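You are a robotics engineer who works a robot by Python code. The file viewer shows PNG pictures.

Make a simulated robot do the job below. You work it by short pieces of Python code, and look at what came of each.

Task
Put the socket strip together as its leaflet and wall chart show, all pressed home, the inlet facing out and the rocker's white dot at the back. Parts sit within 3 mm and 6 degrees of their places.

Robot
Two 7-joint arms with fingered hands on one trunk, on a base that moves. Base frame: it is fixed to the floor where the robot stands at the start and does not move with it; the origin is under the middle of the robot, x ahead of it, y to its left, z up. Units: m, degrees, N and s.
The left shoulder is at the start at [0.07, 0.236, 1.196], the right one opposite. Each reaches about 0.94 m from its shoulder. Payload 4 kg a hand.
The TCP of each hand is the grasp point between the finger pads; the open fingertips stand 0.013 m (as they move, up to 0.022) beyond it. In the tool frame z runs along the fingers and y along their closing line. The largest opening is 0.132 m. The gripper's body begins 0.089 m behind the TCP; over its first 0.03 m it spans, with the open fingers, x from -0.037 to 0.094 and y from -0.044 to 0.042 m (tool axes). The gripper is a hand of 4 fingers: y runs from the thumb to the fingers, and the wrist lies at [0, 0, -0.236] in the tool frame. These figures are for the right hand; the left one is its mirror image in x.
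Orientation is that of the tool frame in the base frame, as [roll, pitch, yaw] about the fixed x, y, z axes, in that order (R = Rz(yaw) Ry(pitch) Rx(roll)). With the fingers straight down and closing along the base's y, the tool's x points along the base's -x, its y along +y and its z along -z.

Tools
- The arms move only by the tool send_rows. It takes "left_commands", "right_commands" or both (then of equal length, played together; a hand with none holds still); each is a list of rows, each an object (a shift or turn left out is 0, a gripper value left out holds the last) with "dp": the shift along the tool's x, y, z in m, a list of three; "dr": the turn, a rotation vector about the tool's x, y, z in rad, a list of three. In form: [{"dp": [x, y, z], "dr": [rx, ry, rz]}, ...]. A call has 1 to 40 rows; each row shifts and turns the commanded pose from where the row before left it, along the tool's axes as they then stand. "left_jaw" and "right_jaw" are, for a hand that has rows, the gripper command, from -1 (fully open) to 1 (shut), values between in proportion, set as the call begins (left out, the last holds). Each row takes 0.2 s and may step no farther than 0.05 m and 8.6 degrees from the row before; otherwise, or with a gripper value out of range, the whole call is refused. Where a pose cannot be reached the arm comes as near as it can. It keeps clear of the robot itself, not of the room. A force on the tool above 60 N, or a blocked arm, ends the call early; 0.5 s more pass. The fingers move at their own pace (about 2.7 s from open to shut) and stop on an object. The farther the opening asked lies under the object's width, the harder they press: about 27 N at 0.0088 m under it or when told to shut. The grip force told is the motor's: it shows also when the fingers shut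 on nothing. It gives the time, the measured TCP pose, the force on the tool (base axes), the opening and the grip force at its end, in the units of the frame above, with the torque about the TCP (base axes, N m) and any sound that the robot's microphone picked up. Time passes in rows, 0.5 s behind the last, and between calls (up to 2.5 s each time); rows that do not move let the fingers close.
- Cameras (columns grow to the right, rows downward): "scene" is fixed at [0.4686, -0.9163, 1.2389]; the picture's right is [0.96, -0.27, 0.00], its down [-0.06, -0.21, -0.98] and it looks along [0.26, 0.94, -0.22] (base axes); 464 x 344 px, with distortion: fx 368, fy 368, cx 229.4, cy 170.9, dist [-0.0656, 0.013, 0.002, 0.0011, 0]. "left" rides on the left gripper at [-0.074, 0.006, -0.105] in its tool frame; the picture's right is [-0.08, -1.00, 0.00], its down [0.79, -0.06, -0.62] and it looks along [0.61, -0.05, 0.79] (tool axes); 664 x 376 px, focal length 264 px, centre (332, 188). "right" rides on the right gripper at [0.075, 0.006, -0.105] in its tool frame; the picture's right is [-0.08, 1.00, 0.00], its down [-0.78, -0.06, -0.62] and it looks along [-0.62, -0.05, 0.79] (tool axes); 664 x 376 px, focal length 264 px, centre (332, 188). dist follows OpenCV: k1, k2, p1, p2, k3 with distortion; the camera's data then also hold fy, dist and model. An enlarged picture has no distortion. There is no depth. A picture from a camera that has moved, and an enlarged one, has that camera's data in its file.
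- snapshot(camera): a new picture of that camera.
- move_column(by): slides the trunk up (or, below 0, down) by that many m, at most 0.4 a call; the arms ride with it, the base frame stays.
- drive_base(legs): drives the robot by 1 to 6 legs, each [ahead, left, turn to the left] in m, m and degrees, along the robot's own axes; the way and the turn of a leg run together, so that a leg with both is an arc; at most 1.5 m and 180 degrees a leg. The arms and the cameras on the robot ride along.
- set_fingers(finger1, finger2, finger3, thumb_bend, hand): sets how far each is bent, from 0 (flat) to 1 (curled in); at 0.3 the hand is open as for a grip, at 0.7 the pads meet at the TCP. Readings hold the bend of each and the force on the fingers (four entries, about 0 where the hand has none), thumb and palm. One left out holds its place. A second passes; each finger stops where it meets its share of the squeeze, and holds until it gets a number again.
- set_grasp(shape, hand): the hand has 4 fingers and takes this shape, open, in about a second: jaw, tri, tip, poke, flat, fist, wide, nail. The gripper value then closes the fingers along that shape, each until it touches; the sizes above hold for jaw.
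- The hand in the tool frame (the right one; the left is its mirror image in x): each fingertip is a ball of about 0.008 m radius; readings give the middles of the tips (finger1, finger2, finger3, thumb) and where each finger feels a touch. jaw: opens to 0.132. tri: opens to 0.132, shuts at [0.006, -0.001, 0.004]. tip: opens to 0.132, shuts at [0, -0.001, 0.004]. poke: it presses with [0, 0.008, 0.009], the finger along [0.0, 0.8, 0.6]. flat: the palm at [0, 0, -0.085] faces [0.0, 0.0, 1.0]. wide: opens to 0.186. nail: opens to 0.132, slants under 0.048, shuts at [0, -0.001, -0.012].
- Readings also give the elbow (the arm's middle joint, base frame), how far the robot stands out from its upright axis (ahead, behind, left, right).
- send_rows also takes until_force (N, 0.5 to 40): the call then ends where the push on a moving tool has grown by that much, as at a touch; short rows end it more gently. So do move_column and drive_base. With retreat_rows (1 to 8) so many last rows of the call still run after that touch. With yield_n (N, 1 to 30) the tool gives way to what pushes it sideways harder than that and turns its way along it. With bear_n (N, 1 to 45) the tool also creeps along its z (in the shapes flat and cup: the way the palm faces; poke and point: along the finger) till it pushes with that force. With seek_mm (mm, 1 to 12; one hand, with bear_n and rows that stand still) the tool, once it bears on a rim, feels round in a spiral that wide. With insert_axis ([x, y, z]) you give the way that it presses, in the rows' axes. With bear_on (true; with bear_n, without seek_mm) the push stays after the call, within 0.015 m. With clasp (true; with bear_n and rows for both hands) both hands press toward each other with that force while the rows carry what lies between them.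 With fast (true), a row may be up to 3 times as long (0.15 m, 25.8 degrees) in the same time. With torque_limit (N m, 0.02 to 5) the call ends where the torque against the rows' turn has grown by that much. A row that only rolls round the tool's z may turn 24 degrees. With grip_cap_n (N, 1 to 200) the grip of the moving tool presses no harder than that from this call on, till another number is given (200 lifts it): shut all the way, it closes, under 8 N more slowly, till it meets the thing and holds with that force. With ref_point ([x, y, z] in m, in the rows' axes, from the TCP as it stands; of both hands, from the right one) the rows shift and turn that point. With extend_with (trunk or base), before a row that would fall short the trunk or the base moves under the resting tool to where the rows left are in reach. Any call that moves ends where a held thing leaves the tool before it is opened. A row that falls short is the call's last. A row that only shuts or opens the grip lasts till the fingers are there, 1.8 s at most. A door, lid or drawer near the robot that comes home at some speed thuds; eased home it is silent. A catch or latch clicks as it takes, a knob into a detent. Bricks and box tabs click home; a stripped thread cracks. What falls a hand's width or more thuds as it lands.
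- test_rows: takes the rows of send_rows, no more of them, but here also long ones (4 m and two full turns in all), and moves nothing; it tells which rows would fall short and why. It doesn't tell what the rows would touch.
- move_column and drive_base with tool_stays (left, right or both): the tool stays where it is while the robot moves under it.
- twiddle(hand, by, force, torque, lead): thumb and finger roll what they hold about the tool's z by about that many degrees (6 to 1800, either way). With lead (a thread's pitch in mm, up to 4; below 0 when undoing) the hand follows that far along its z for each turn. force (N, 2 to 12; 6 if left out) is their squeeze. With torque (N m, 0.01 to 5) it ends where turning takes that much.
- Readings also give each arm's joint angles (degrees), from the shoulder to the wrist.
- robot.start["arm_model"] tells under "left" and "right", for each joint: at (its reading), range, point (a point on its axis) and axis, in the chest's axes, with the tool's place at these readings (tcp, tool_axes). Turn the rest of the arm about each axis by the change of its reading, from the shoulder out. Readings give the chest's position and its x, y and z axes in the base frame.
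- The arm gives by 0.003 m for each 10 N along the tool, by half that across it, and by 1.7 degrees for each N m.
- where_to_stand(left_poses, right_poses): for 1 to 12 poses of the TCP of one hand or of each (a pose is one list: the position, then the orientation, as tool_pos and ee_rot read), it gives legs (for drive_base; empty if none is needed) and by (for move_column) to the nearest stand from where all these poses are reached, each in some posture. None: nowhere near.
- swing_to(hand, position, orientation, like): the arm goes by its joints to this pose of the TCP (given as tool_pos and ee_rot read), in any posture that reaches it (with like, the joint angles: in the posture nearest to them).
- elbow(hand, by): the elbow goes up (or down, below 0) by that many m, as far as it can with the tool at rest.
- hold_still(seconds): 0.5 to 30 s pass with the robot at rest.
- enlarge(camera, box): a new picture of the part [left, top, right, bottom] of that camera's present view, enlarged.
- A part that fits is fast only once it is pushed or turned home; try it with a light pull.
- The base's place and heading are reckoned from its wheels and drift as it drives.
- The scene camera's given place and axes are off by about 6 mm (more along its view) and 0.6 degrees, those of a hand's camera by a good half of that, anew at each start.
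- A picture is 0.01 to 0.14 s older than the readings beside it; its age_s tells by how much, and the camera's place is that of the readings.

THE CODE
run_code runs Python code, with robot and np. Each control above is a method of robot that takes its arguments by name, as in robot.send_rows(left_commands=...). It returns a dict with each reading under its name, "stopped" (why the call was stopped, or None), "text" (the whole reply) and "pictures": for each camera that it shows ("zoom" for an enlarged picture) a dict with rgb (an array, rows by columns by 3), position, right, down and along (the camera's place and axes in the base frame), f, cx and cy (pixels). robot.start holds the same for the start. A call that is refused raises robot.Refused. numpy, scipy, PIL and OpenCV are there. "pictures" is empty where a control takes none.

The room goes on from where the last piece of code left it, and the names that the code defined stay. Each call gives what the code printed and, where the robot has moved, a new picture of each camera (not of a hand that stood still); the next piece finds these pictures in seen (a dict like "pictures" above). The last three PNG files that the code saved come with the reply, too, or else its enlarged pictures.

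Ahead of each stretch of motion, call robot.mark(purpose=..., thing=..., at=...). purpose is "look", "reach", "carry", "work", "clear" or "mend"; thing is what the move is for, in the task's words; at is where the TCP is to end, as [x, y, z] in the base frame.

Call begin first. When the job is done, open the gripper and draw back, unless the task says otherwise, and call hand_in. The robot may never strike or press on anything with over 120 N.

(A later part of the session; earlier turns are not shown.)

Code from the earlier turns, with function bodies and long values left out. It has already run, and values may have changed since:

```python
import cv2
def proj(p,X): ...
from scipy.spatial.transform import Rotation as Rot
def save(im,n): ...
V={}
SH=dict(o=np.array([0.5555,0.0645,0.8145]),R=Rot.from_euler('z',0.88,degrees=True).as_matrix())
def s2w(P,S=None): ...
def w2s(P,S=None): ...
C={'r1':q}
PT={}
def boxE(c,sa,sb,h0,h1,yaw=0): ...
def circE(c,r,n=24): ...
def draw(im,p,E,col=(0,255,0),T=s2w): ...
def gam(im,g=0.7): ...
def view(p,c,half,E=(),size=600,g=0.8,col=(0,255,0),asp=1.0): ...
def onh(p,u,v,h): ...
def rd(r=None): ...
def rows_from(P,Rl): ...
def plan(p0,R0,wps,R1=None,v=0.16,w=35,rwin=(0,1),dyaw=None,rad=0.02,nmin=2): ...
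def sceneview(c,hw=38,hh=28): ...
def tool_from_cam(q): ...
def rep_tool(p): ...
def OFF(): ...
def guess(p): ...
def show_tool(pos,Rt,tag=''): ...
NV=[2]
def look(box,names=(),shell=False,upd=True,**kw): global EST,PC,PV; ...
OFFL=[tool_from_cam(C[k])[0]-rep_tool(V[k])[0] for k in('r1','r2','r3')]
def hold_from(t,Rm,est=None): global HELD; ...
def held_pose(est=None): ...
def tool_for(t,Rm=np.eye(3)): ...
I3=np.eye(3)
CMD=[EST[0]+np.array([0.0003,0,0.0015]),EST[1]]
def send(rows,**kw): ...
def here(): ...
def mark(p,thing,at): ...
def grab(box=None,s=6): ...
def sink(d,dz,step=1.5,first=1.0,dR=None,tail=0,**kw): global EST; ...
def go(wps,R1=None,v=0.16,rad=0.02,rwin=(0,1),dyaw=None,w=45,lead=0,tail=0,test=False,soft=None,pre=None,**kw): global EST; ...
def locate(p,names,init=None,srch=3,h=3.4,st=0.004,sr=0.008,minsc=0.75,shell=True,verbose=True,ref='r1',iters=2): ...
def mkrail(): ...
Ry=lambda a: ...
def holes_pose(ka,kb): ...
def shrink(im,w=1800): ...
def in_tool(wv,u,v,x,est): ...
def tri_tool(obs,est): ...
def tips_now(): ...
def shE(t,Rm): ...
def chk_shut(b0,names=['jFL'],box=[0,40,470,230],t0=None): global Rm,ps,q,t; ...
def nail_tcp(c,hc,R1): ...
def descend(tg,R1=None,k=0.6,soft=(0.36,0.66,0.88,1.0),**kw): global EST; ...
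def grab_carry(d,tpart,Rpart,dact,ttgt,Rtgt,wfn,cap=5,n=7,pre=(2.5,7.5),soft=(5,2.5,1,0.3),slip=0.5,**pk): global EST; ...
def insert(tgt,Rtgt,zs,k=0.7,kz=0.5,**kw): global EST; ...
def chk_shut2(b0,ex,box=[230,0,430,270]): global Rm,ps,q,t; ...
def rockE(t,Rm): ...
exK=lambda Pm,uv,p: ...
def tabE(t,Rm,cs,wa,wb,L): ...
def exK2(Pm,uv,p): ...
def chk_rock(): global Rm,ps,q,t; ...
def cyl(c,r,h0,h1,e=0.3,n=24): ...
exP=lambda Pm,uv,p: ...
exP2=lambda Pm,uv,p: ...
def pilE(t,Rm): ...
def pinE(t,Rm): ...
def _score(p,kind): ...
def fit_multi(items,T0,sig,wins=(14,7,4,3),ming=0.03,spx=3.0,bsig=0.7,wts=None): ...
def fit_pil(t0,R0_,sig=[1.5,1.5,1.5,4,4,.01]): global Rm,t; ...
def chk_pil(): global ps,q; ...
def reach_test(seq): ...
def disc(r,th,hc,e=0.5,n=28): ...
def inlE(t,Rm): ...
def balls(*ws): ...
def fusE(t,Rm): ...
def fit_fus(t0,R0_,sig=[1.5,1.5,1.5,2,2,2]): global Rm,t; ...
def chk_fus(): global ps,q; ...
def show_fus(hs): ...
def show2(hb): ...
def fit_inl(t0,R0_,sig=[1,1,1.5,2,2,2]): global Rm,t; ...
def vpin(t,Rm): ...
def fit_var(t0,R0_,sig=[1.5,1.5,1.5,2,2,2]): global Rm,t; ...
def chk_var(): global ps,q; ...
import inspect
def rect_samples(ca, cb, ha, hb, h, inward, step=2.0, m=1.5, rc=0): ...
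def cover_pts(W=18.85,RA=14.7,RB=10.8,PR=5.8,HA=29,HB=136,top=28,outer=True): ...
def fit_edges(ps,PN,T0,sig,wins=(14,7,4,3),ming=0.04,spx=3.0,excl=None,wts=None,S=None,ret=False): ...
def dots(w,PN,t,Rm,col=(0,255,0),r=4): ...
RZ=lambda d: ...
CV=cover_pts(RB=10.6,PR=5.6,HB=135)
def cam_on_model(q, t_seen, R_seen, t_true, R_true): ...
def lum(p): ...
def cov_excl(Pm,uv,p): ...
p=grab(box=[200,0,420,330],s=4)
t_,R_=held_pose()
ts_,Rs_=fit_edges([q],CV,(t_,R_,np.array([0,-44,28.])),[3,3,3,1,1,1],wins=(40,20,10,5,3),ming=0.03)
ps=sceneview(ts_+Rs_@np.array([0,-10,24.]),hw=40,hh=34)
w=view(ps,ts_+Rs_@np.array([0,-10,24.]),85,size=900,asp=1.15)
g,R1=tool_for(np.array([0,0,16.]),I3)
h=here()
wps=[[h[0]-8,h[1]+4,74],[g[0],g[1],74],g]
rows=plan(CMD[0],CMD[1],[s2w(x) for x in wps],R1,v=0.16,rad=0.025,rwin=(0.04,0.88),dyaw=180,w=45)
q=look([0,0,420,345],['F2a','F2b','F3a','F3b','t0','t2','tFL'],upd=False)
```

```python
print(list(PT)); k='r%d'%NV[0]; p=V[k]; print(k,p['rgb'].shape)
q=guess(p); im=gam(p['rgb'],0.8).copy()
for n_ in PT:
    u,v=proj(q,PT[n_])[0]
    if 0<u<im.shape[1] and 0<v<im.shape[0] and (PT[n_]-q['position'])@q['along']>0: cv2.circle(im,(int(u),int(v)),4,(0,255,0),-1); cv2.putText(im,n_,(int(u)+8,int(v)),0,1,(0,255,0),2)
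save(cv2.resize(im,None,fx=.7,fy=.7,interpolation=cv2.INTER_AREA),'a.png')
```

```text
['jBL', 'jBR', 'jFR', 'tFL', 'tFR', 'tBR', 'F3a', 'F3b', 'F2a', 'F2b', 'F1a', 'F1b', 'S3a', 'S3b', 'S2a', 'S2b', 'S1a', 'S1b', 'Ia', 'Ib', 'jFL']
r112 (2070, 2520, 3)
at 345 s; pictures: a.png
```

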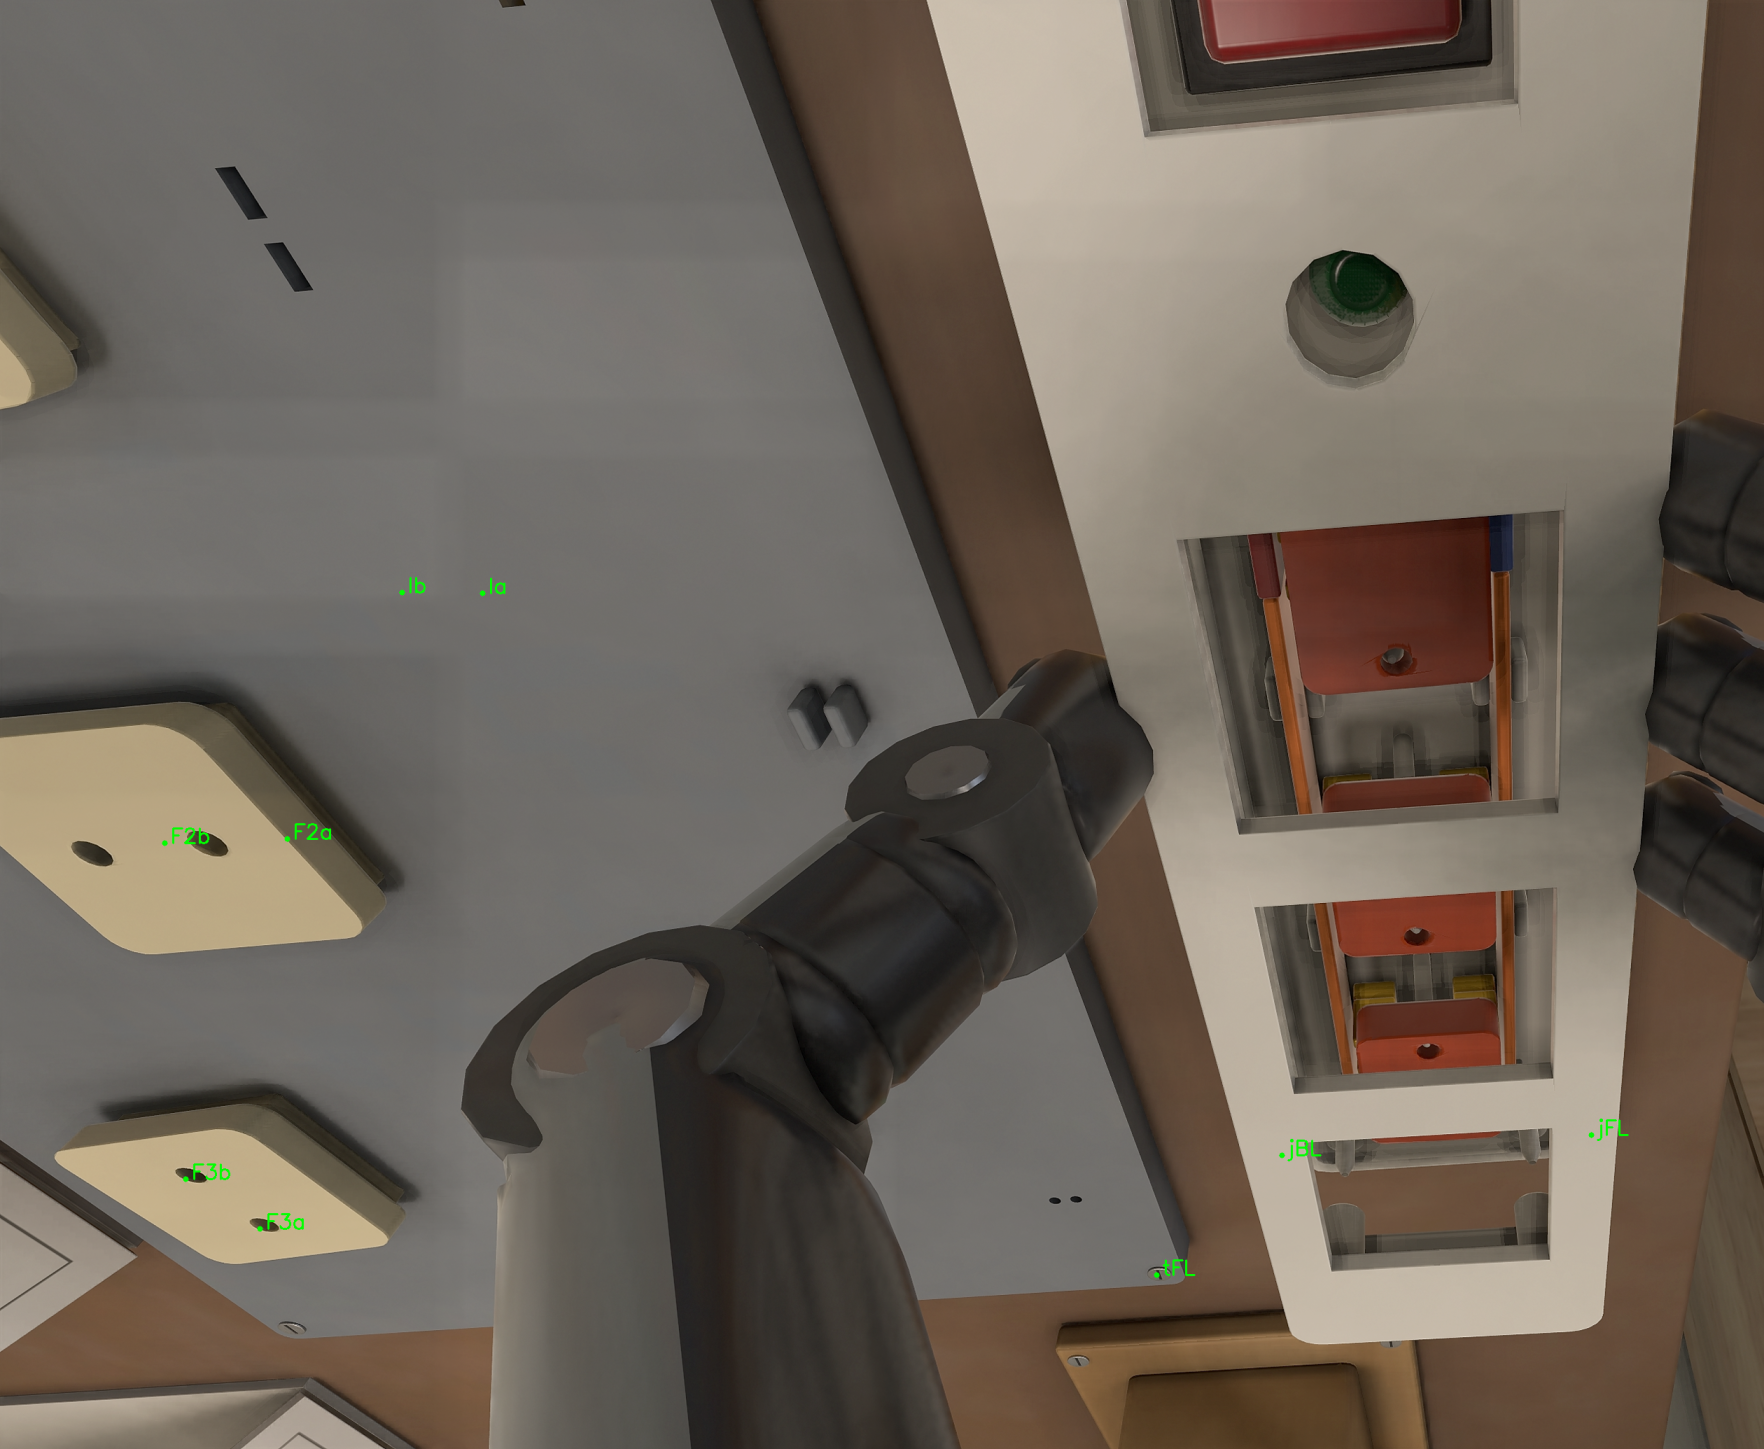

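```python
q,inf=locate(p,['F3a','F3b','tFL'],init=guess(p),shell=['t2','t0'],st=0.0008,sr=0.002); C[k]=q
EST=tool_from_cam(q); show_tool(*EST,'pnp'); print('off',(EST[0]-rep_tool(p)[0])*1000,OFF()*1000,'cmd',here())
t_,R_=held_pose(); print(t_.round(2),Rot.from_matrix(R_).as_euler('xyz',degrees=True).round(2))
ts_,Rs_=fit_edges([q],CV,(t_,R_,np.array([0,-44,28.])),[3,3,3,1,1,1],wins=(20,10,5,3),ming=0.03)
ps=sceneview([0,-60,25],hw=34,hh=36)
t2,R2=fit_edges([ps],CV,(ts_,Rs_,np.array([0,-44,28.])),[1,.3,1,.5,.5,.5],wins=(10,5,3),ming=0.03)
shellE=boxE([-29,-175,0],[29,95,8]) if False else []
w=view(ps,[0,-90,25],75,size=1000,asp=1.0); im=dots(w,CV,ts_,Rs_)
save(im,'b.png')
E=[([-13.8,-104.2,26.4],[13.8,-104.2,26.4]),([-13.8,-104.2,26.4],[-13.8,-123.8,26.4]),([13.8,-104.2,26.4],[13.8,-123.8,26.4])]+[([a,85,9],[a,85,18]) for a in(-20,20)]+circE([0,-88,31],2.5) if True else []
im=dots(q,CV,ts_,Rs_,r=8); draw(im,q,E,(0,255,255)); save(gam(im[:1950,1300:2500],0.85),'a.png')
```

```text
loc ['F3a', 'F3b', 'tFL'] dx [-0.26  0.21 -0.23] [-0.01  0.09  0.1 ] res px [0.1 0.1 0. ]
pnp tool(shell) [ -0.06 -43.49  42.68] tilt a,b / yaw [ -1.3   -0.02 -89.99]
off [-3.3635 -0.7052  1.2377] [-3.8305 -0.682   0.9489] cmd [ -0.254  -43.9377  42.1964]
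[ 0.    0.55 16.64] [ 0.21  0.65 -0.13]
 edges n [421] res [0.43] x [-0.11  0.06 -0.5   0.   -0.1   0.02] -> t [-0.08  0.61 16.14] rot [ 0.21  0.55 -0.12]
 edges n [541] res [0.13] x [ 0.3  -0.01  0.15 -0.05 -0.13  0.12] -> t [ 0.2   0.58 16.26] rot [0.16 0.42 0.  ]
at 345 s; pictures: b.png, a.png
```

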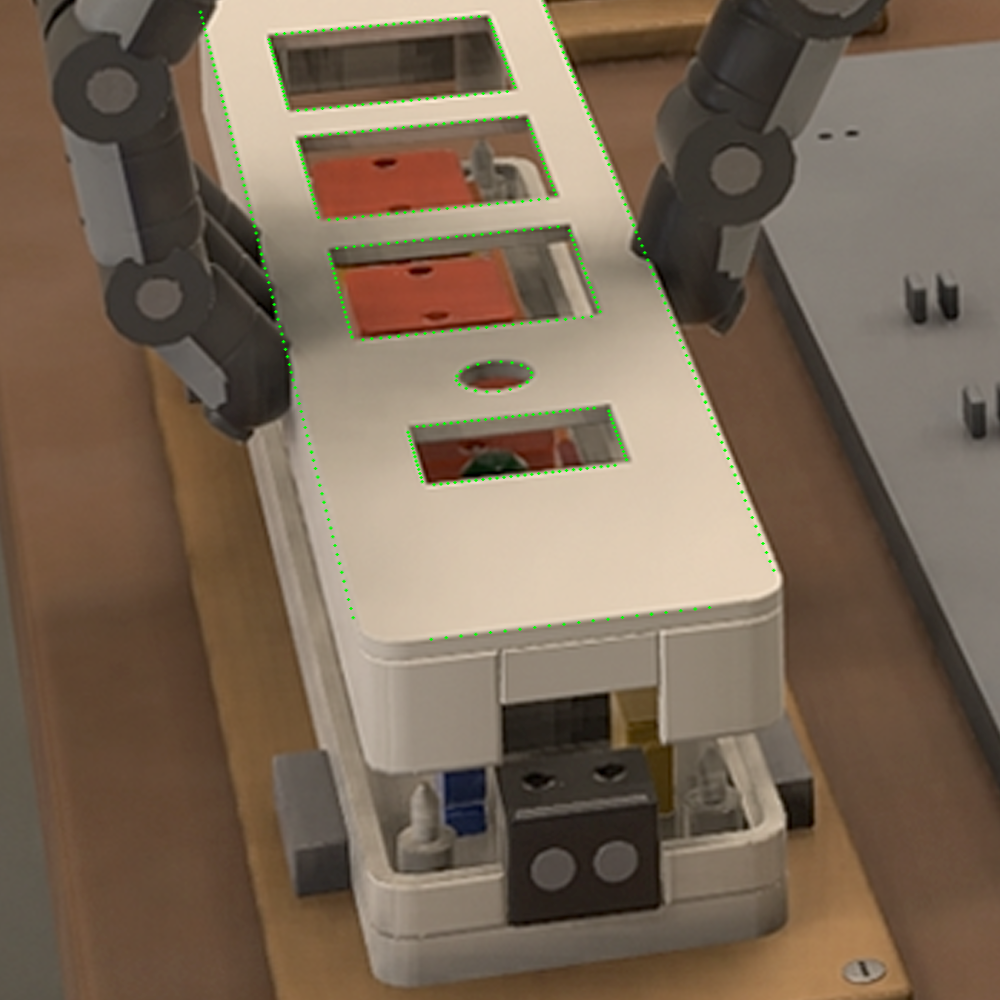

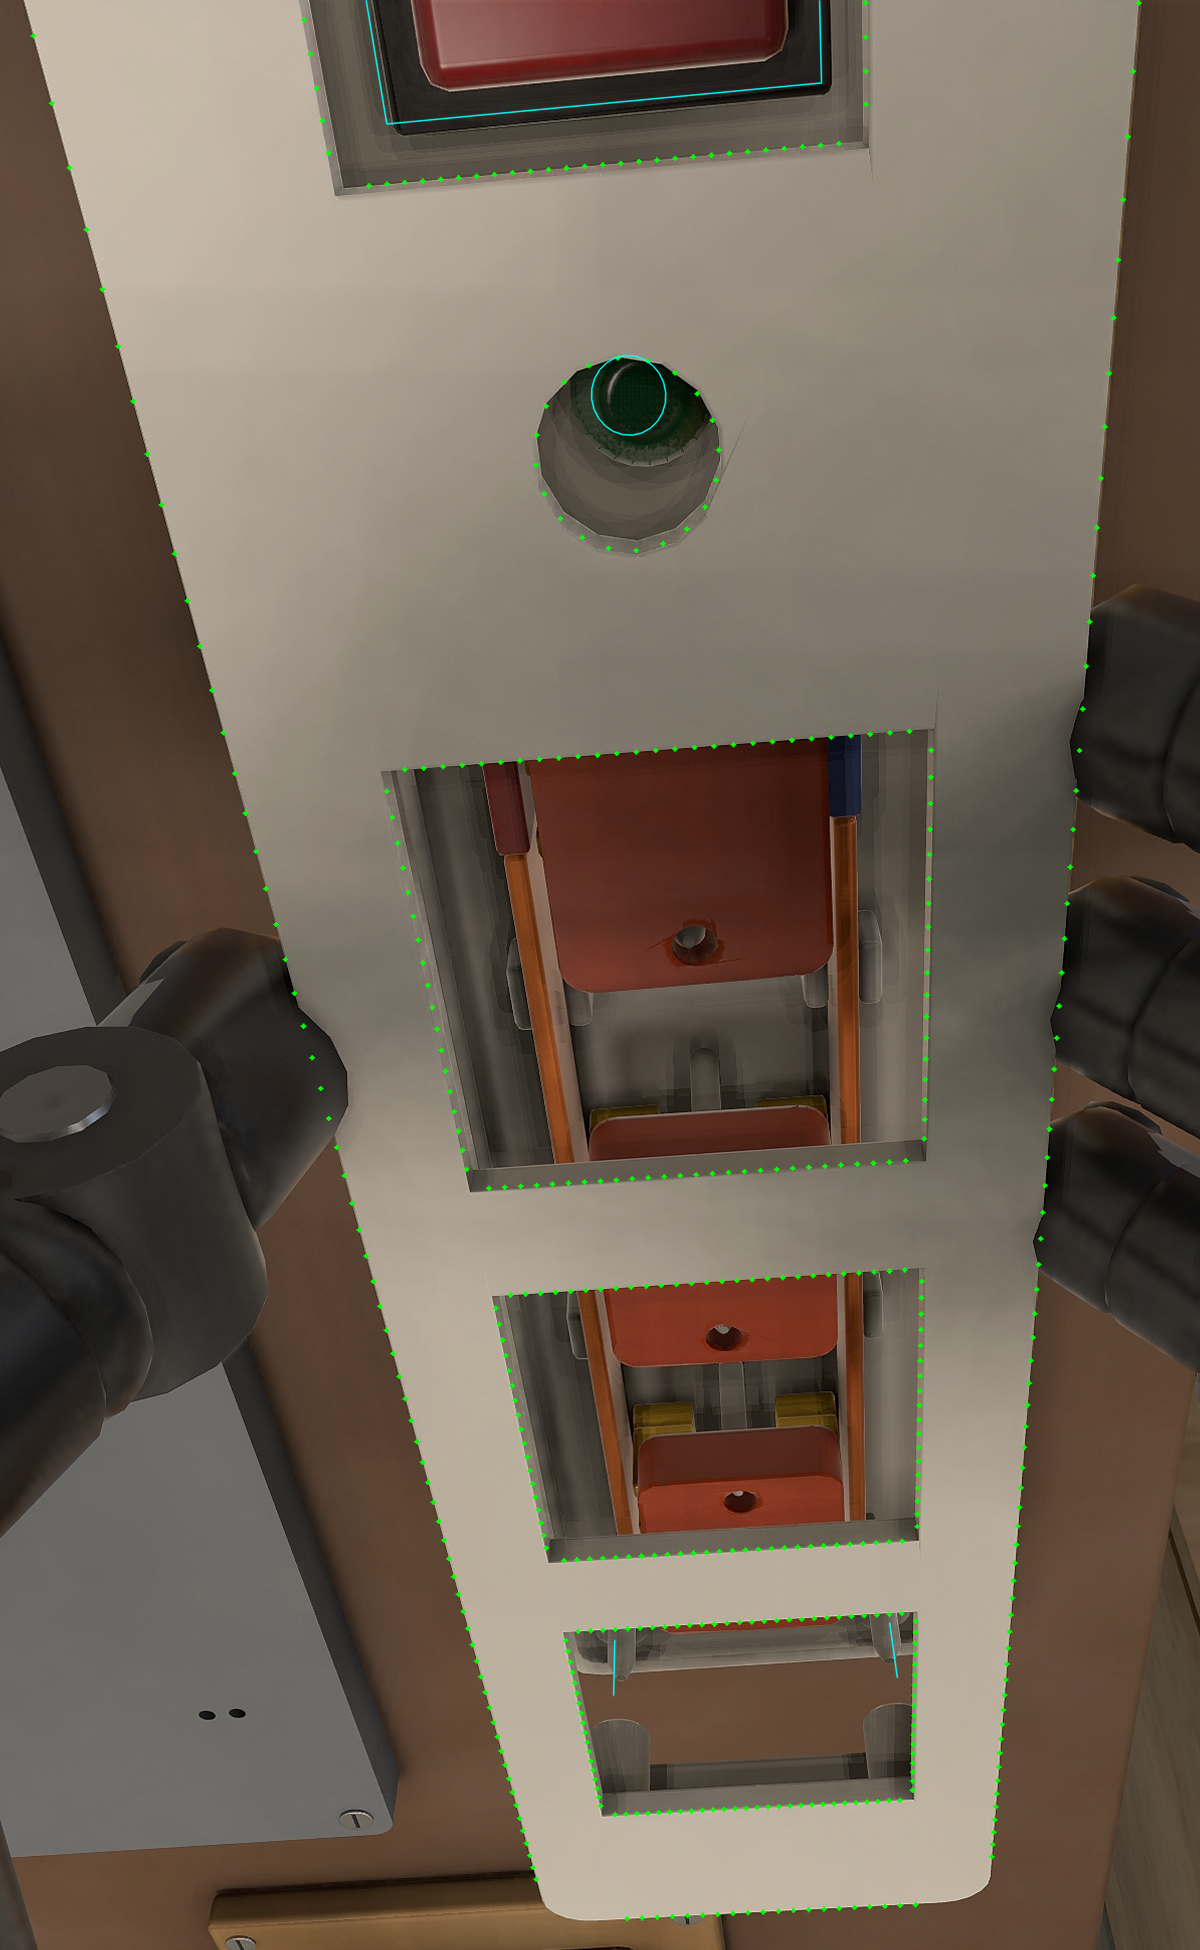

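```python
OFFL.extend([EST[0]+SH['R']@np.array([0.4,-0.4,0])/1000-rep_tool(p)[0]]*3)
EST=(EST[0]+SH['R']@np.array([0.4,-0.4,0])/1000,EST[1])
Rm=Rot.from_euler('xyz',[0.18,0.45,-0.05],degrees=True).as_matrix()
hold_from(np.array([0.3,0.2,16.2]),Rm)
mark('carry','cover',tool_for(np.zeros(3),I3)[0])
r=insert([0,0],I3,[15,12.5,10,8,6,4.5,3.5],k=0.0,kz=0.0,until_force=8)
```

```text
held in tool [-44.09  -0.57  26.46] [  0.2   -0.85 -90.06]
  shift [-0.47 -0.12  0.14] from part h 16.2
t 347.0 | F [0.1, 0.8, -0.1] T [0.01, -0.01, 0.0] gap 0.0523 grip 20.1 ff [6.5, 6.3, 5.6, 0.0, 18.3, 0.0] | heard [] | stop None
rep tool(shell) [ -1.51 -45.41  29.23] tilt a,b / yaw [ -1.    -0.1  -89.98]
  part [-1.42 -1.36  2.69] [[0.0225, 0.0281, 0.0046], [0.0001, 0.0277, 0.0052], [-0.0236, 0.0282, 0.0049], [0.0, -0.0307, 0.0041]]
at 347 s; pictures: scene, right
```

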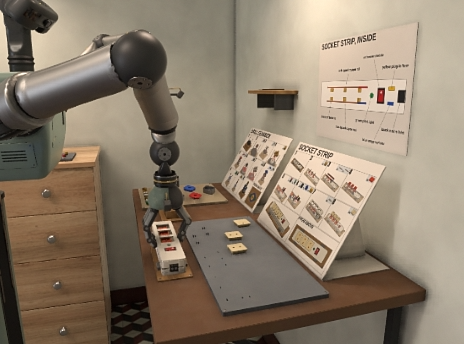

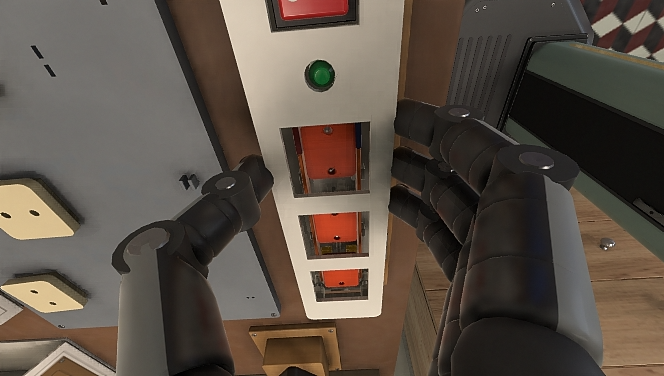

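```python
p=grab(box=[200,0,420,330],s=4); q=guess(p); t_,R_=held_pose()
ts_,Rs_=fit_edges([q],CV,(t_,R_,np.array([0,-44,28.])),[3,3,3,1,1,1],wins=(24,12,6,3),ming=0.03)
ps=sceneview([0,-60,20],hw=34,hh=36)
t2,R2=fit_edges([ps],CV,(ts_,Rs_,np.array([0,-44,28.])),[1,.3,1,.5,.5,.5],wins=(10,5,3),ming=0.03)
w=view(ps,[0,-100,18],65,size=1000,asp=1.0); save(dots(w,CV,ts_,Rs_),'b.png')
im=dots(q,CV,ts_,Rs_,r=6); draw(im,q,E,(0,255,255)); save(gam(im,0.85),'a.png'); print(here())
```

```text
edges n [462] res [0.52] x [ 1.1   0.64 -0.15 -0.07  0.68  0.03] -> t [-0.68 -0.76  2.49] rot [ 0.03  0.83 -0.01]
 edges n [563] res [0.13] x [ 0.41  0.03  1.26  0.01 -0.2   0.06] -> t [-0.22 -0.73  3.76] rot [0.04 0.63 0.05]
[ -0.7235 -44.0542  29.6345]
at 347 s; pictures: b.png, a.png
```

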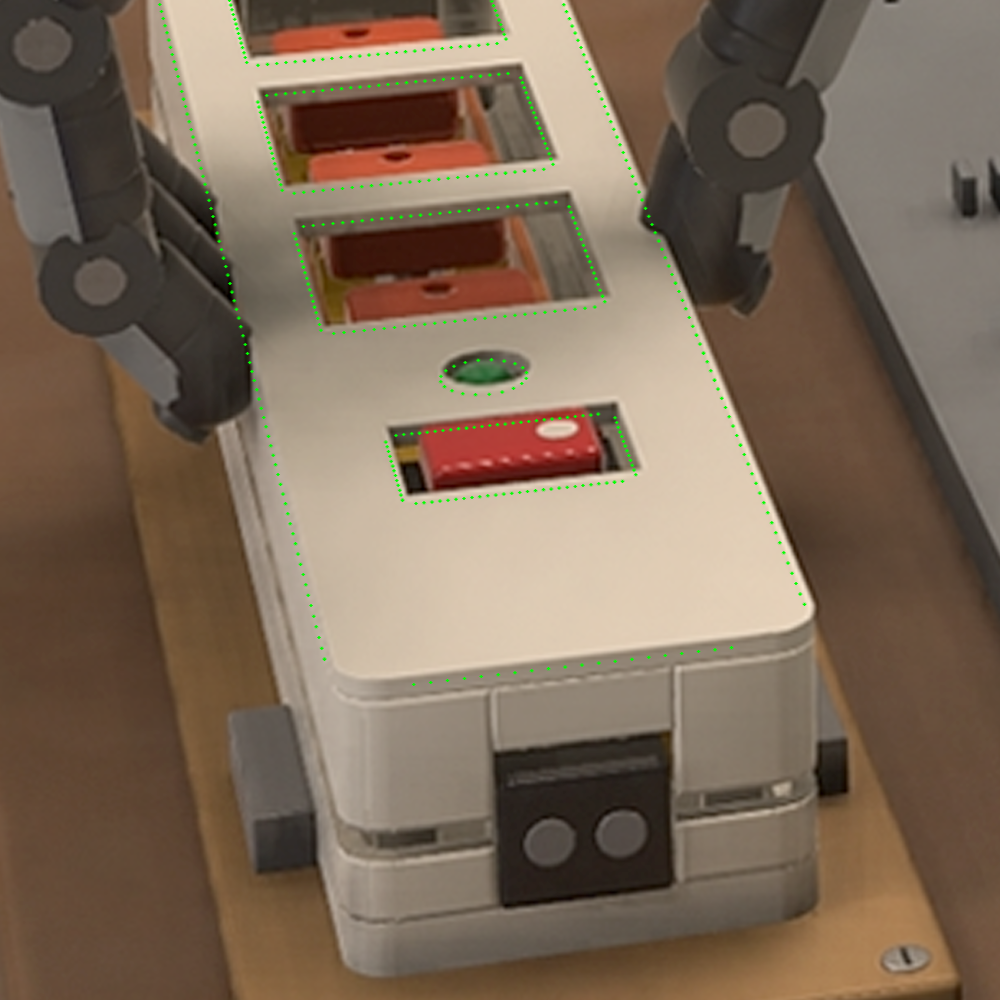

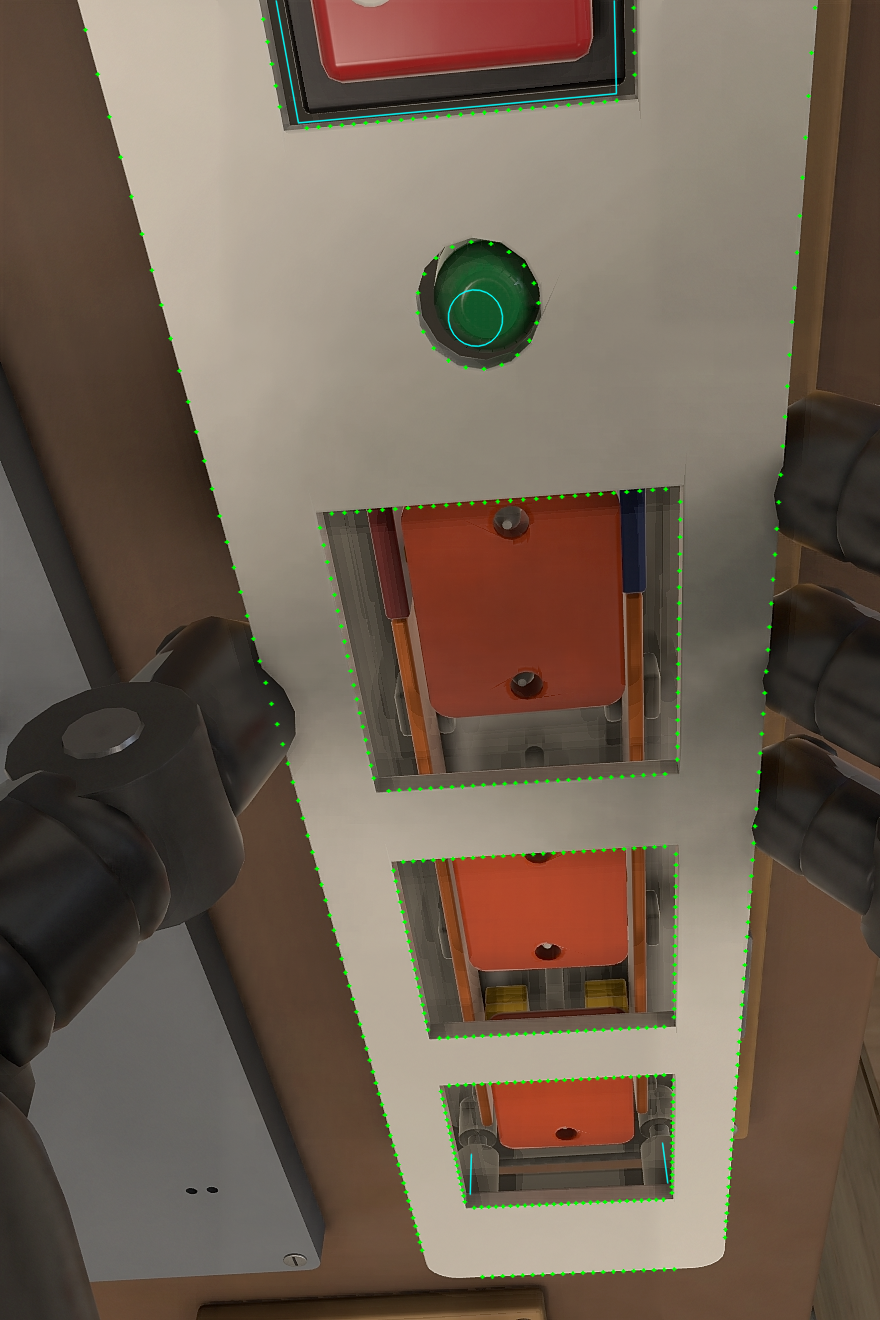

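```python
h=here(); mark('work','cover',h+[0.5,0.4,-4])
r=sink([0.6,0.4,0],11,step=1.3,first=1.0,tail=2,until_force=30); print(r['text'][:600]); print(r.get('right_touch'),here())
ps=sceneview([0,-60,20],hw=34,hh=36)
t2,R2=fit_edges([ps],CV,(np.array([0,0,1.0]),I3,np.array([0,-44,28.])),[1,.1,2,.5,.5,.5],wins=(10,5,3),ming=0.03)
w=view(ps,[0,-100,18],65,size=1000,asp=1.0); save(dots(w,CV,np.zeros(3),I3),'b.png')
```

```text
t 349.4 | F [-3.69, -3.05, 15.62] T [0.02, -0.05, -0.05] gap 0.052 grip 20.2 ff [7.9, 7.7, 7.1, 0.0, 18.9, 0.0] | heard ['snap'] | stop None
rep tool(shell) [ -0.11 -45.13  25.13] tilt a,b / yaw [ -0.8   -0.2  -89.88]
time_s: 349.4
left_tool_pos: [0.5827, 0.421, 1.1017]
left_ee_rot: [-180.0, 0.0, 180.0]
left_contact_force: [-0.3, -1.0, 0.1]
left_mean force: [0.1, -0.09, -0.38]
left_ft_torque: [0.01, -0.04, 0.0]
left_finger_gap: 0.132
left_grip_force: 0.0
left_shape: jaw
left_bend: [0.3, 0.3, 0.3, 0.3]
left_finger forces: [0.0, 0.0, 0.0, 0.0, 0.0, 0.0]
left_fingertips: [[-0.0231, 0.0738, 0.0047], [0.0002, 0.074, 0.0047], [0.0233, 0.074, 0.0053], [0.0001, -0.0759, 0.0038]]
left_joint angles: [141.9, 42.4, -114.8, 118.8, -83.8, 38.1, -109.8]
left_elbow: [0.399, 0.6523, 1.4051]
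right_tool_pos: [0.5594, 0.0202, 
[[0.0228, 0.0295, 0.0052], [0.0, 0.0288, 0.0053], [-0.0231, 0.0287, 0.0054], [-0.0003, -0.0291, 0.0031]] [ -0.1235 -43.6542  18.6345]
 edges n [549] res [0.15] x [-0.02 -0.   -0.96  0.03 -0.15  0.03] -> t [0.04 0.01 0.07] rot [ 0.03 -0.15  0.03]
at 349 s; pictures: scene, right, b.png
```

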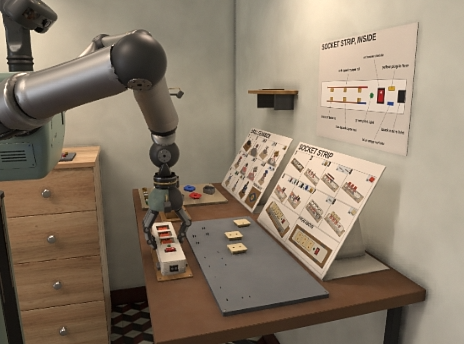

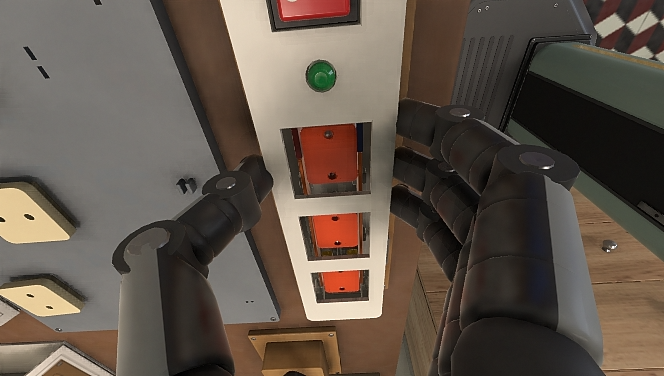

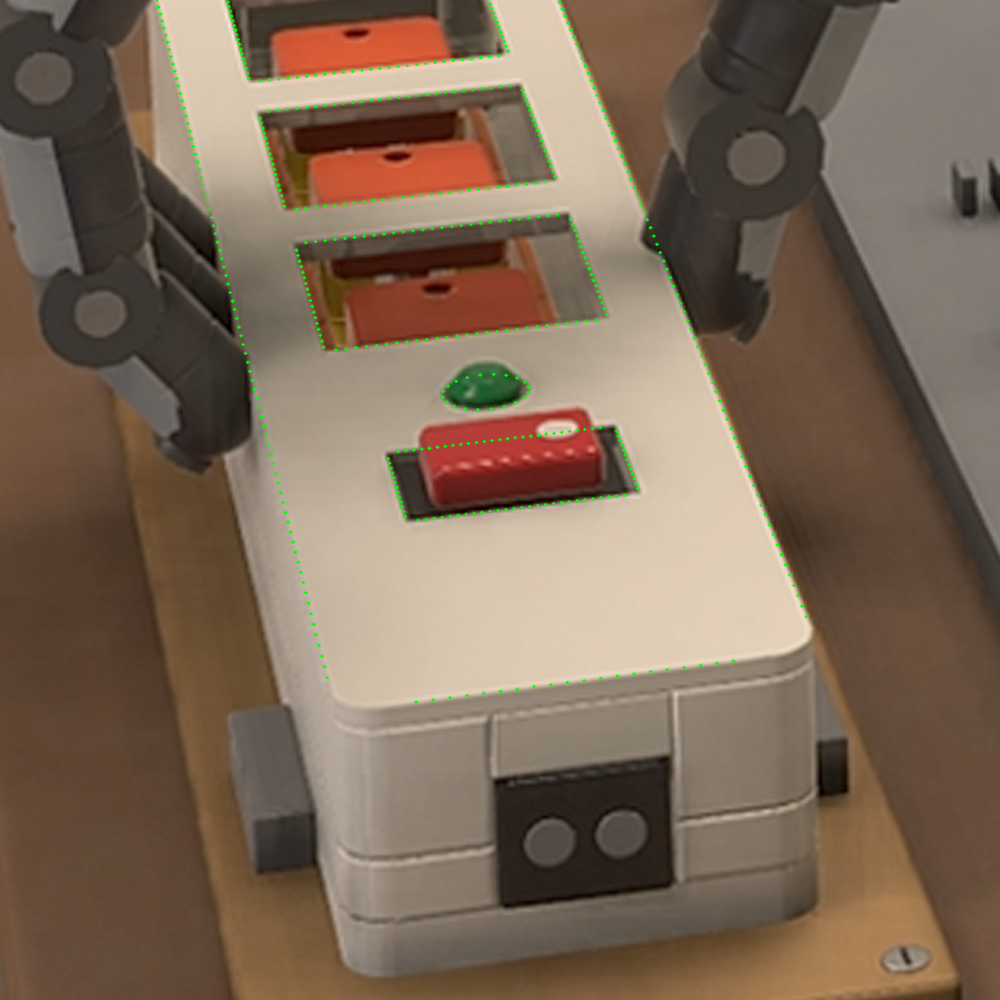

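```python
h=here(); mark('work','cover',[h[0],h[1],26])
P=[CMD[0]]+[s2w([h[0],h[1]-0.5,z]) for z in (21.5,24.5,26.5,28,28,28)]
r=send(rows_from(P,[CMD[1]]*len(P))); EST=(rd()[0]+OFF(),rd()[1]); show_tool(*EST,'rep')
ps=sceneview([0,-60,20],hw=34,hh=36)
t2,R2=fit_edges([ps],CV,(np.array([0,0,0.0]),I3,np.array([0,-44,28.])),[1,.1,2,.5,.5,.5],wins=(10,5,3),ming=0.03)
```

```text
t 350.7 | F [-2.05, 0.03, -5.53] T [-0.03, -0.1, -0.03] gap 0.052 grip 20.2 ff [6.7, 6.5, 6.4, 0.0, 17.6, 0.0] | heard [] | stop None
rep tool(shell) [  0.9  -44.85  27.13] tilt a,b / yaw [ -0.8   -0.2  -89.98]
 edges n [547] res [0.15] x [-0.01 -0.    0.05  0.03 -0.14  0.03] -> t [0.04 0.01 0.08] rot [ 0.03 -0.14  0.03]
at 351 s; pictures: scene, 2413_zoom.png, 2414_zoom.png
```

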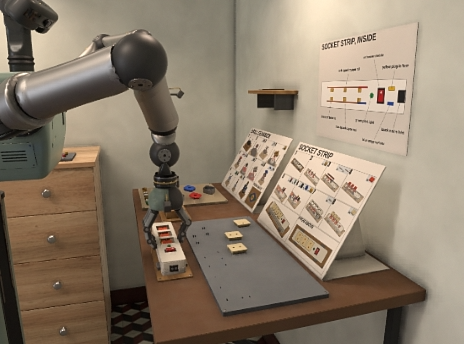

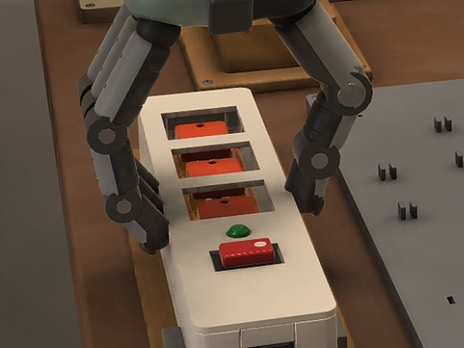

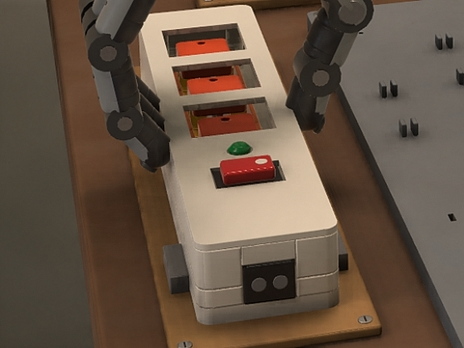

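```python
pF=grab(box=[0,60,110,330],s=6); pc=grab(box=[200,0,420,330],s=4); qc=guess(pc)
ts_,Rs_=fit_edges([qc],CV,(np.zeros(3),I3,np.array([0,-44,28.])),[3,3,3,1,1,1],wins=(24,12,6,3),ming=0.03)
qc2=cam_on_model(qc,ts_,Rs_,np.zeros(3),I3); show_tool(*tool_from_cam(qc2),'vs cover'); print('off',(tool_from_cam(qc2)[0]-rep_tool(pc)[0])*1000)
qF=dict(pF); qF.update({k_:qc2[k_] for k_ in('position','right','down','along')})
psF=sceneview([205,-10,5],hw=30,hh=26)
w1=view(psF,[200,-10,5],62,size=900,asp=1.3); save(w1['rgb'],'a.png')
ws=[view(C['r1'],c,34,size=600) for c in([179,-100,9],[183,-16,9],[254,78,9])]; save(np.hstack([w['rgb'] for w in ws]),'b.png')
save(gam(qF['rgb'],0.8),'c.png')
```

```text
edges n [444] res [0.53] x [ 1.19 -0.41 -0.73 -0.02  0.17 -0.05] -> t [ 1.14 -0.42 -0.74] rot [-0.02  0.17 -0.05]
vs cover tool(shell) [ -0.23 -44.31  27.57] tilt a,b / yaw [ -0.67  -0.21 -89.89]
off [-4.508  -0.4323  1.6595]
at 351 s; pictures: a.png, b.png, c.png
```

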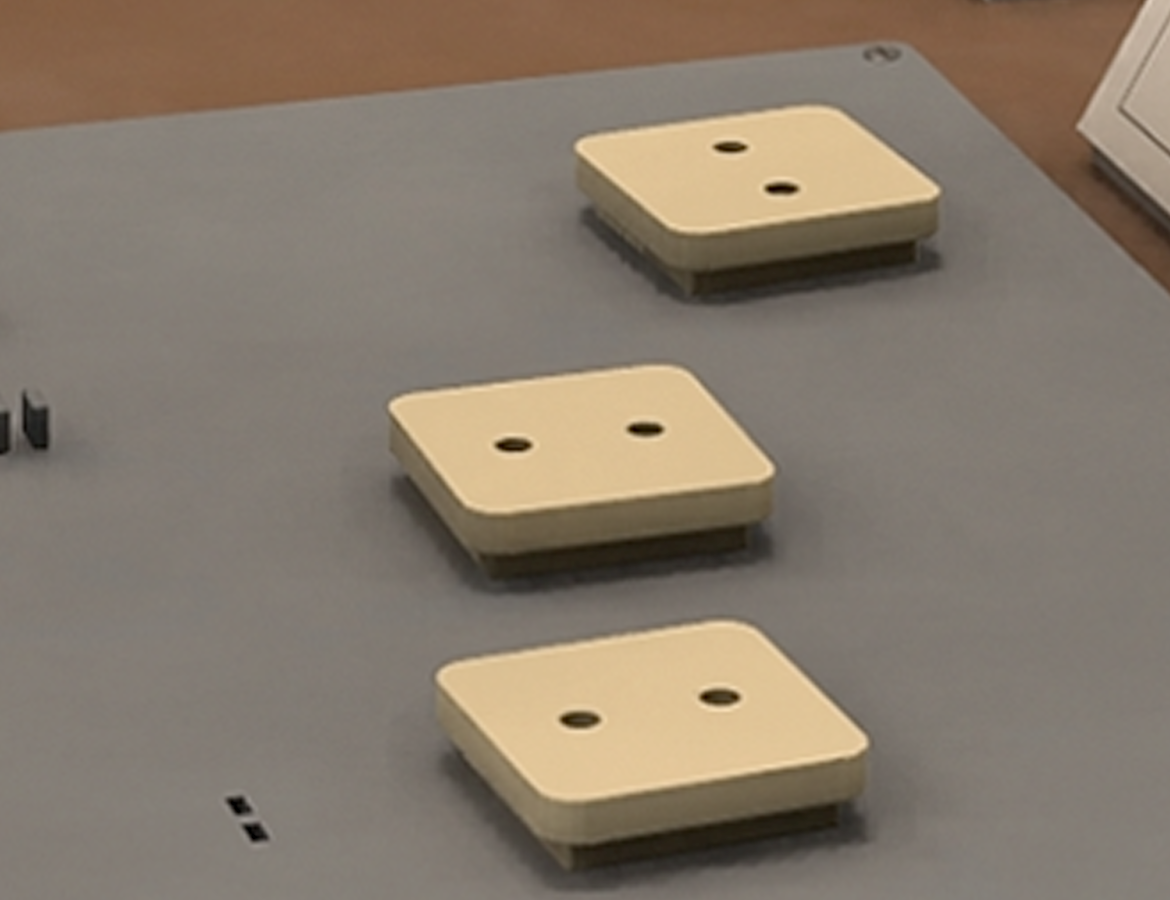

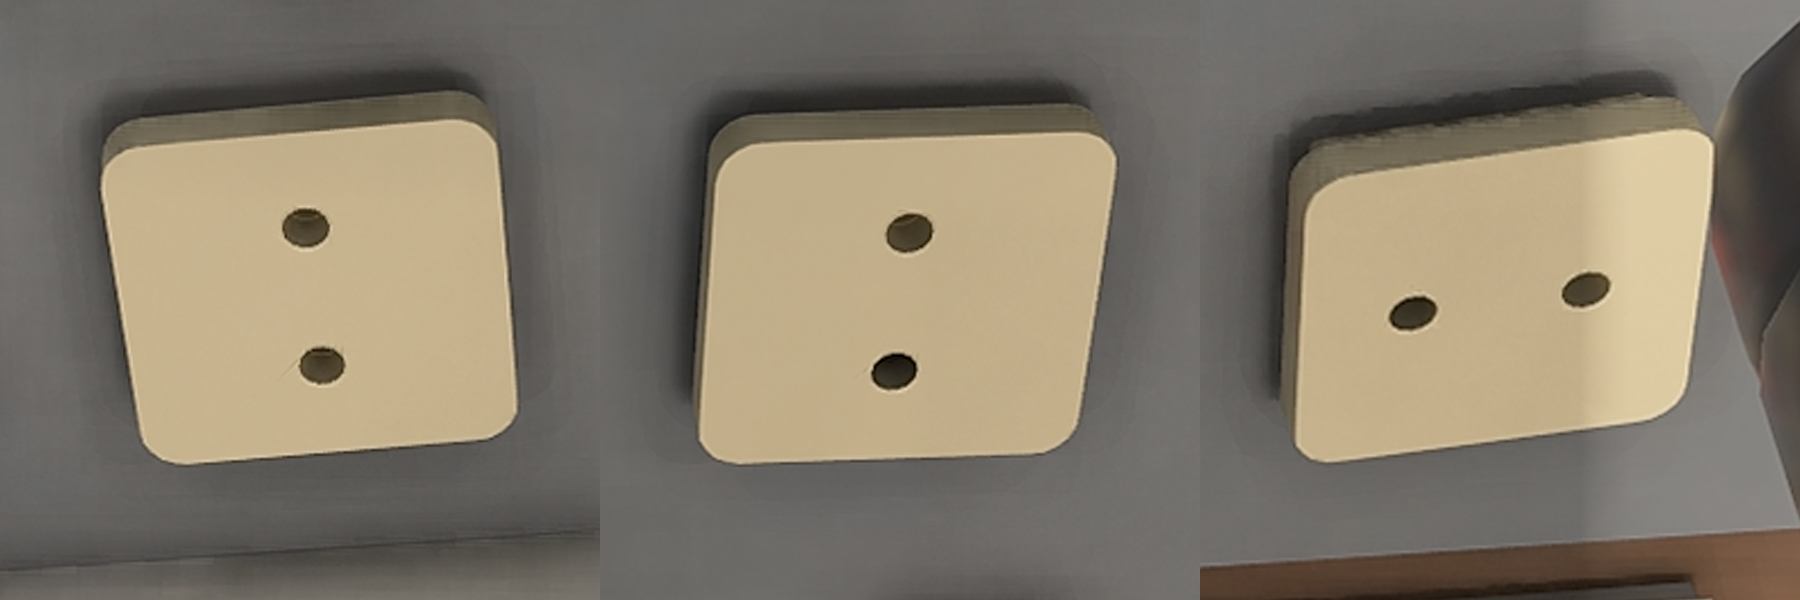

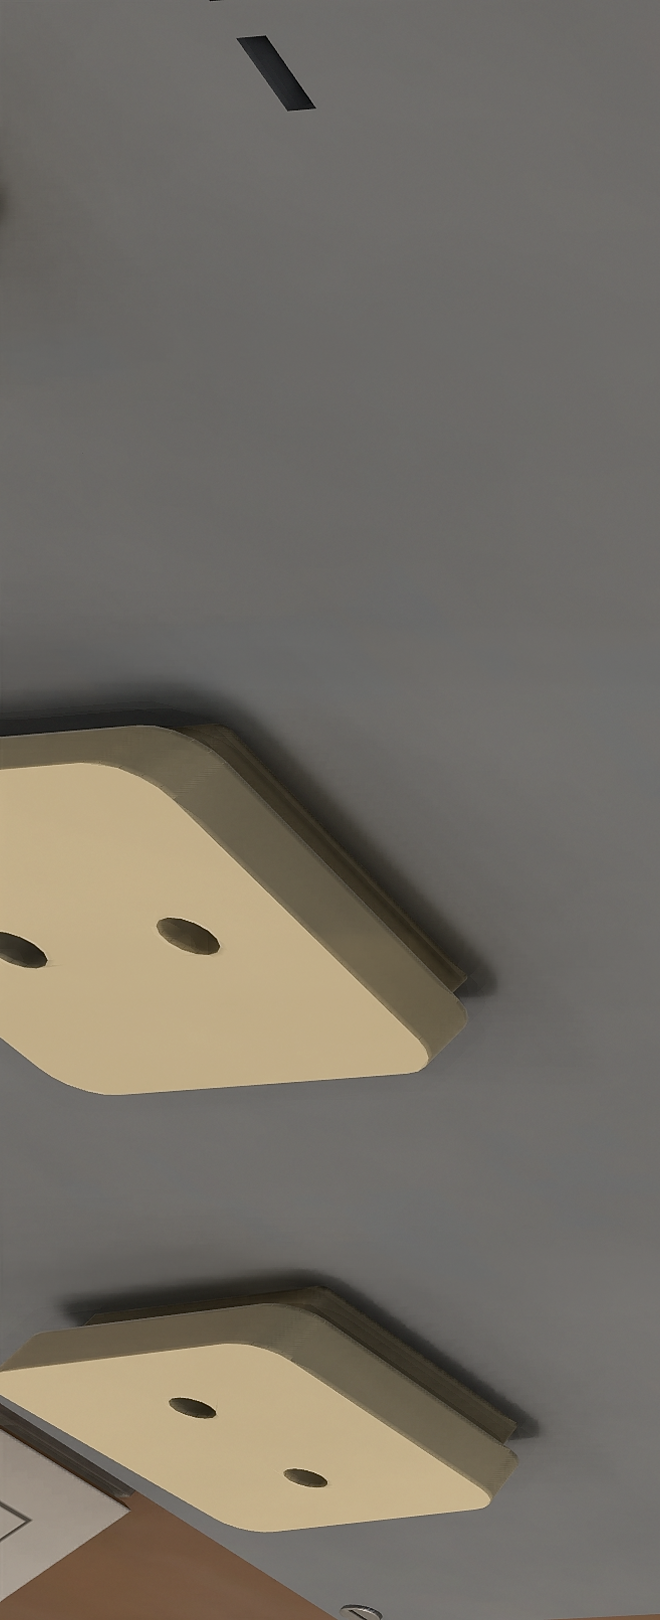

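```python
def face_pts(HA=22,HB=22,rc=5,hr=2.6,hs=9.5,top=0):
    L=[rect_samples(0,0,HA,HB,top,False,step=1.2,rc=rc,m=0.8)]
    th=np.linspace(0,2*np.pi,20,endpoint=False)
    for s in(-1,1): L.append((np.c_[s*hs+hr*np.cos(th),hr*np.sin(th),th*0+top],-np.c_[np.cos(th),np.sin(th),th*0]))
    return np.vstack([l[0] for l in L]),np.vstack([l[1] for l in L]),np.concatenate([[i]*len(l[0]) for i,l in enumerate(L)])
FC=face_pts()
Z3=np.zeros(3)
for t0,yw in(([179.2,-99.8,9.1],0),([183.2,-15.9,9.1],-3),([253.8,77.7,9.1],95)):
    t,Rm,dat,rs=fit_edges([C['r1'],C['s0']],FC,(np.array(t0),RZ(yw),Z3),[2,2,1,.05,.05,3],wins=(8,5,3,2),ret=True)
    for (p_,i,n,E_),r_ in zip(dat,rs):
        sc=p_['f']/((s2w(t)-p_['position'])@p_['along'])/1000; o=[]
        for g in range(3):
            m=FC[2][i]==g
            for nn in([1,0,0],[-1,0,0],[0,1,0],[0,-1,0]):
                mm=m&(FC[1][i]@np.array(nn)>0.7); o.append(round(float(np.median(r_[mm])/sc),2) if mm.any() else None)
        print('   ',round(sc,1),o)
print([ (n_,w2s(PT[n_]).round(1)) for n_ in('F1a','F1b','F2a','F2b','F3a','F3b')])
FP={}
for nm,uvs in(('F1',[(580,719),(720,696)]),('F2',[(513,444),(645,428)]),('F3',[(781,188),(730,146)])):
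    A,B=[onh(w1,u,v,9.1) for u,v in uvs]; yw=np.degrees(np.arctan2(*(B-A)[1::-1])); print(nm,A.round(1),B.round(1),yw)
    FP[nm]=fit_edges([psF],FC,((A+B)/2,RZ(yw),Z3),[2,2,.01,.01,.01,3],wins=(6,4,3,2))
```

```text
edges n [178, 178] res [0.1, 0.13] x [-0.55  1.35  0.06  0.   -0.    0.56] -> t [178.65 -98.45   9.16] rot [ 0.   -0.    0.56]
    3.9 [-0.07, -0.04, -0.02, -0.01, 0.02, 0.0, 0.01, 0.06, 0.01, 0.02, 0.01, 0.01]
    2.2 [-0.04, -0.04, -0.06, -0.11, -0.12, -0.16, -0.03, -0.03, -0.07, -0.18, -0.15, -0.03]
 edges n [178, 178] res [0.08, 0.1] x [ 0.13  0.03  0.01  0.   -0.   -0.  ] -> t [183.33 -15.87   9.11] rot [ 0. -0. -3.]
    3.9 [-0.05, -0.04, -0.01, 0.0, 0.02, 0.01, 0.0, 0.02, -0.01, 0.04, -0.0, -0.0]
    2.1 [-0.02, -0.06, -0.03, -0.04, -0.1, -0.07, -0.0, -0.11, -0.06, -0.11, -0.12, -0.07]
 edges n [178, 178] res [0.15, 0.14] x [ 0.11  0.07  0.16  0.   -0.01  0.52] -> t [253.91  77.77   9.26] rot [-0.01 -0.   95.52]
    3.6 [-0.02, -0.01, -0.07, -0.08, 0.0, 0.02, 0.01, -0.04, 0.01, 0.02, 0.02, -0.03]
    1.9 [-0.06, -0.14, -0.12, -0.05, -0.03, -0.08, -0.05, -0.12, -0.05, -0.06, -0.12, -0.02]
[('F1a', array([169. , -98.5,   9.1])), ('F1b', array([188. , -98.4,   9.2])), ('F2a', array([173.7, -15.4,   9.1])), ('F2b', array([192.7, -16.4,   9.1])), ('F3a', array([253. ,  87.2,   9.3])), ('F3b', array([254.7,  68.2,   9.3]))]
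F1 [ 170.6 -103.     9.1] [ 189.6 -101.4    9.1] 4.7980041765148975
 edges n [178] res [0.17] x [-0.11 -0.21  0.    0.   -0.   -0.23] -> t [ 179.95 -102.43    9.1 ] rot [ 0.   -0.    4.56]
F2 [188.2 -14.7   9.1] [207.3 -14.4   9.1] 0.9418229939036028
 edges n [178] res [0.12] x [-0.09 -0.38 -0.    0.   -0.   -0.15] -> t [197.65 -14.92   9.1 ] rot [ 0.  -0.   0.8]
F3 [255.   68.9   9.1] [253.3  88.1   9.1] 94.92172093002985
 edges n [178] res [0.11] x [-0.1  -0.32 -0.    0.   -0.    0.48] -> t [254.02  78.17   9.1 ] rot [-0.  -0.  95.4]
at 351 s; pictures: none, as the robot has not moved
```

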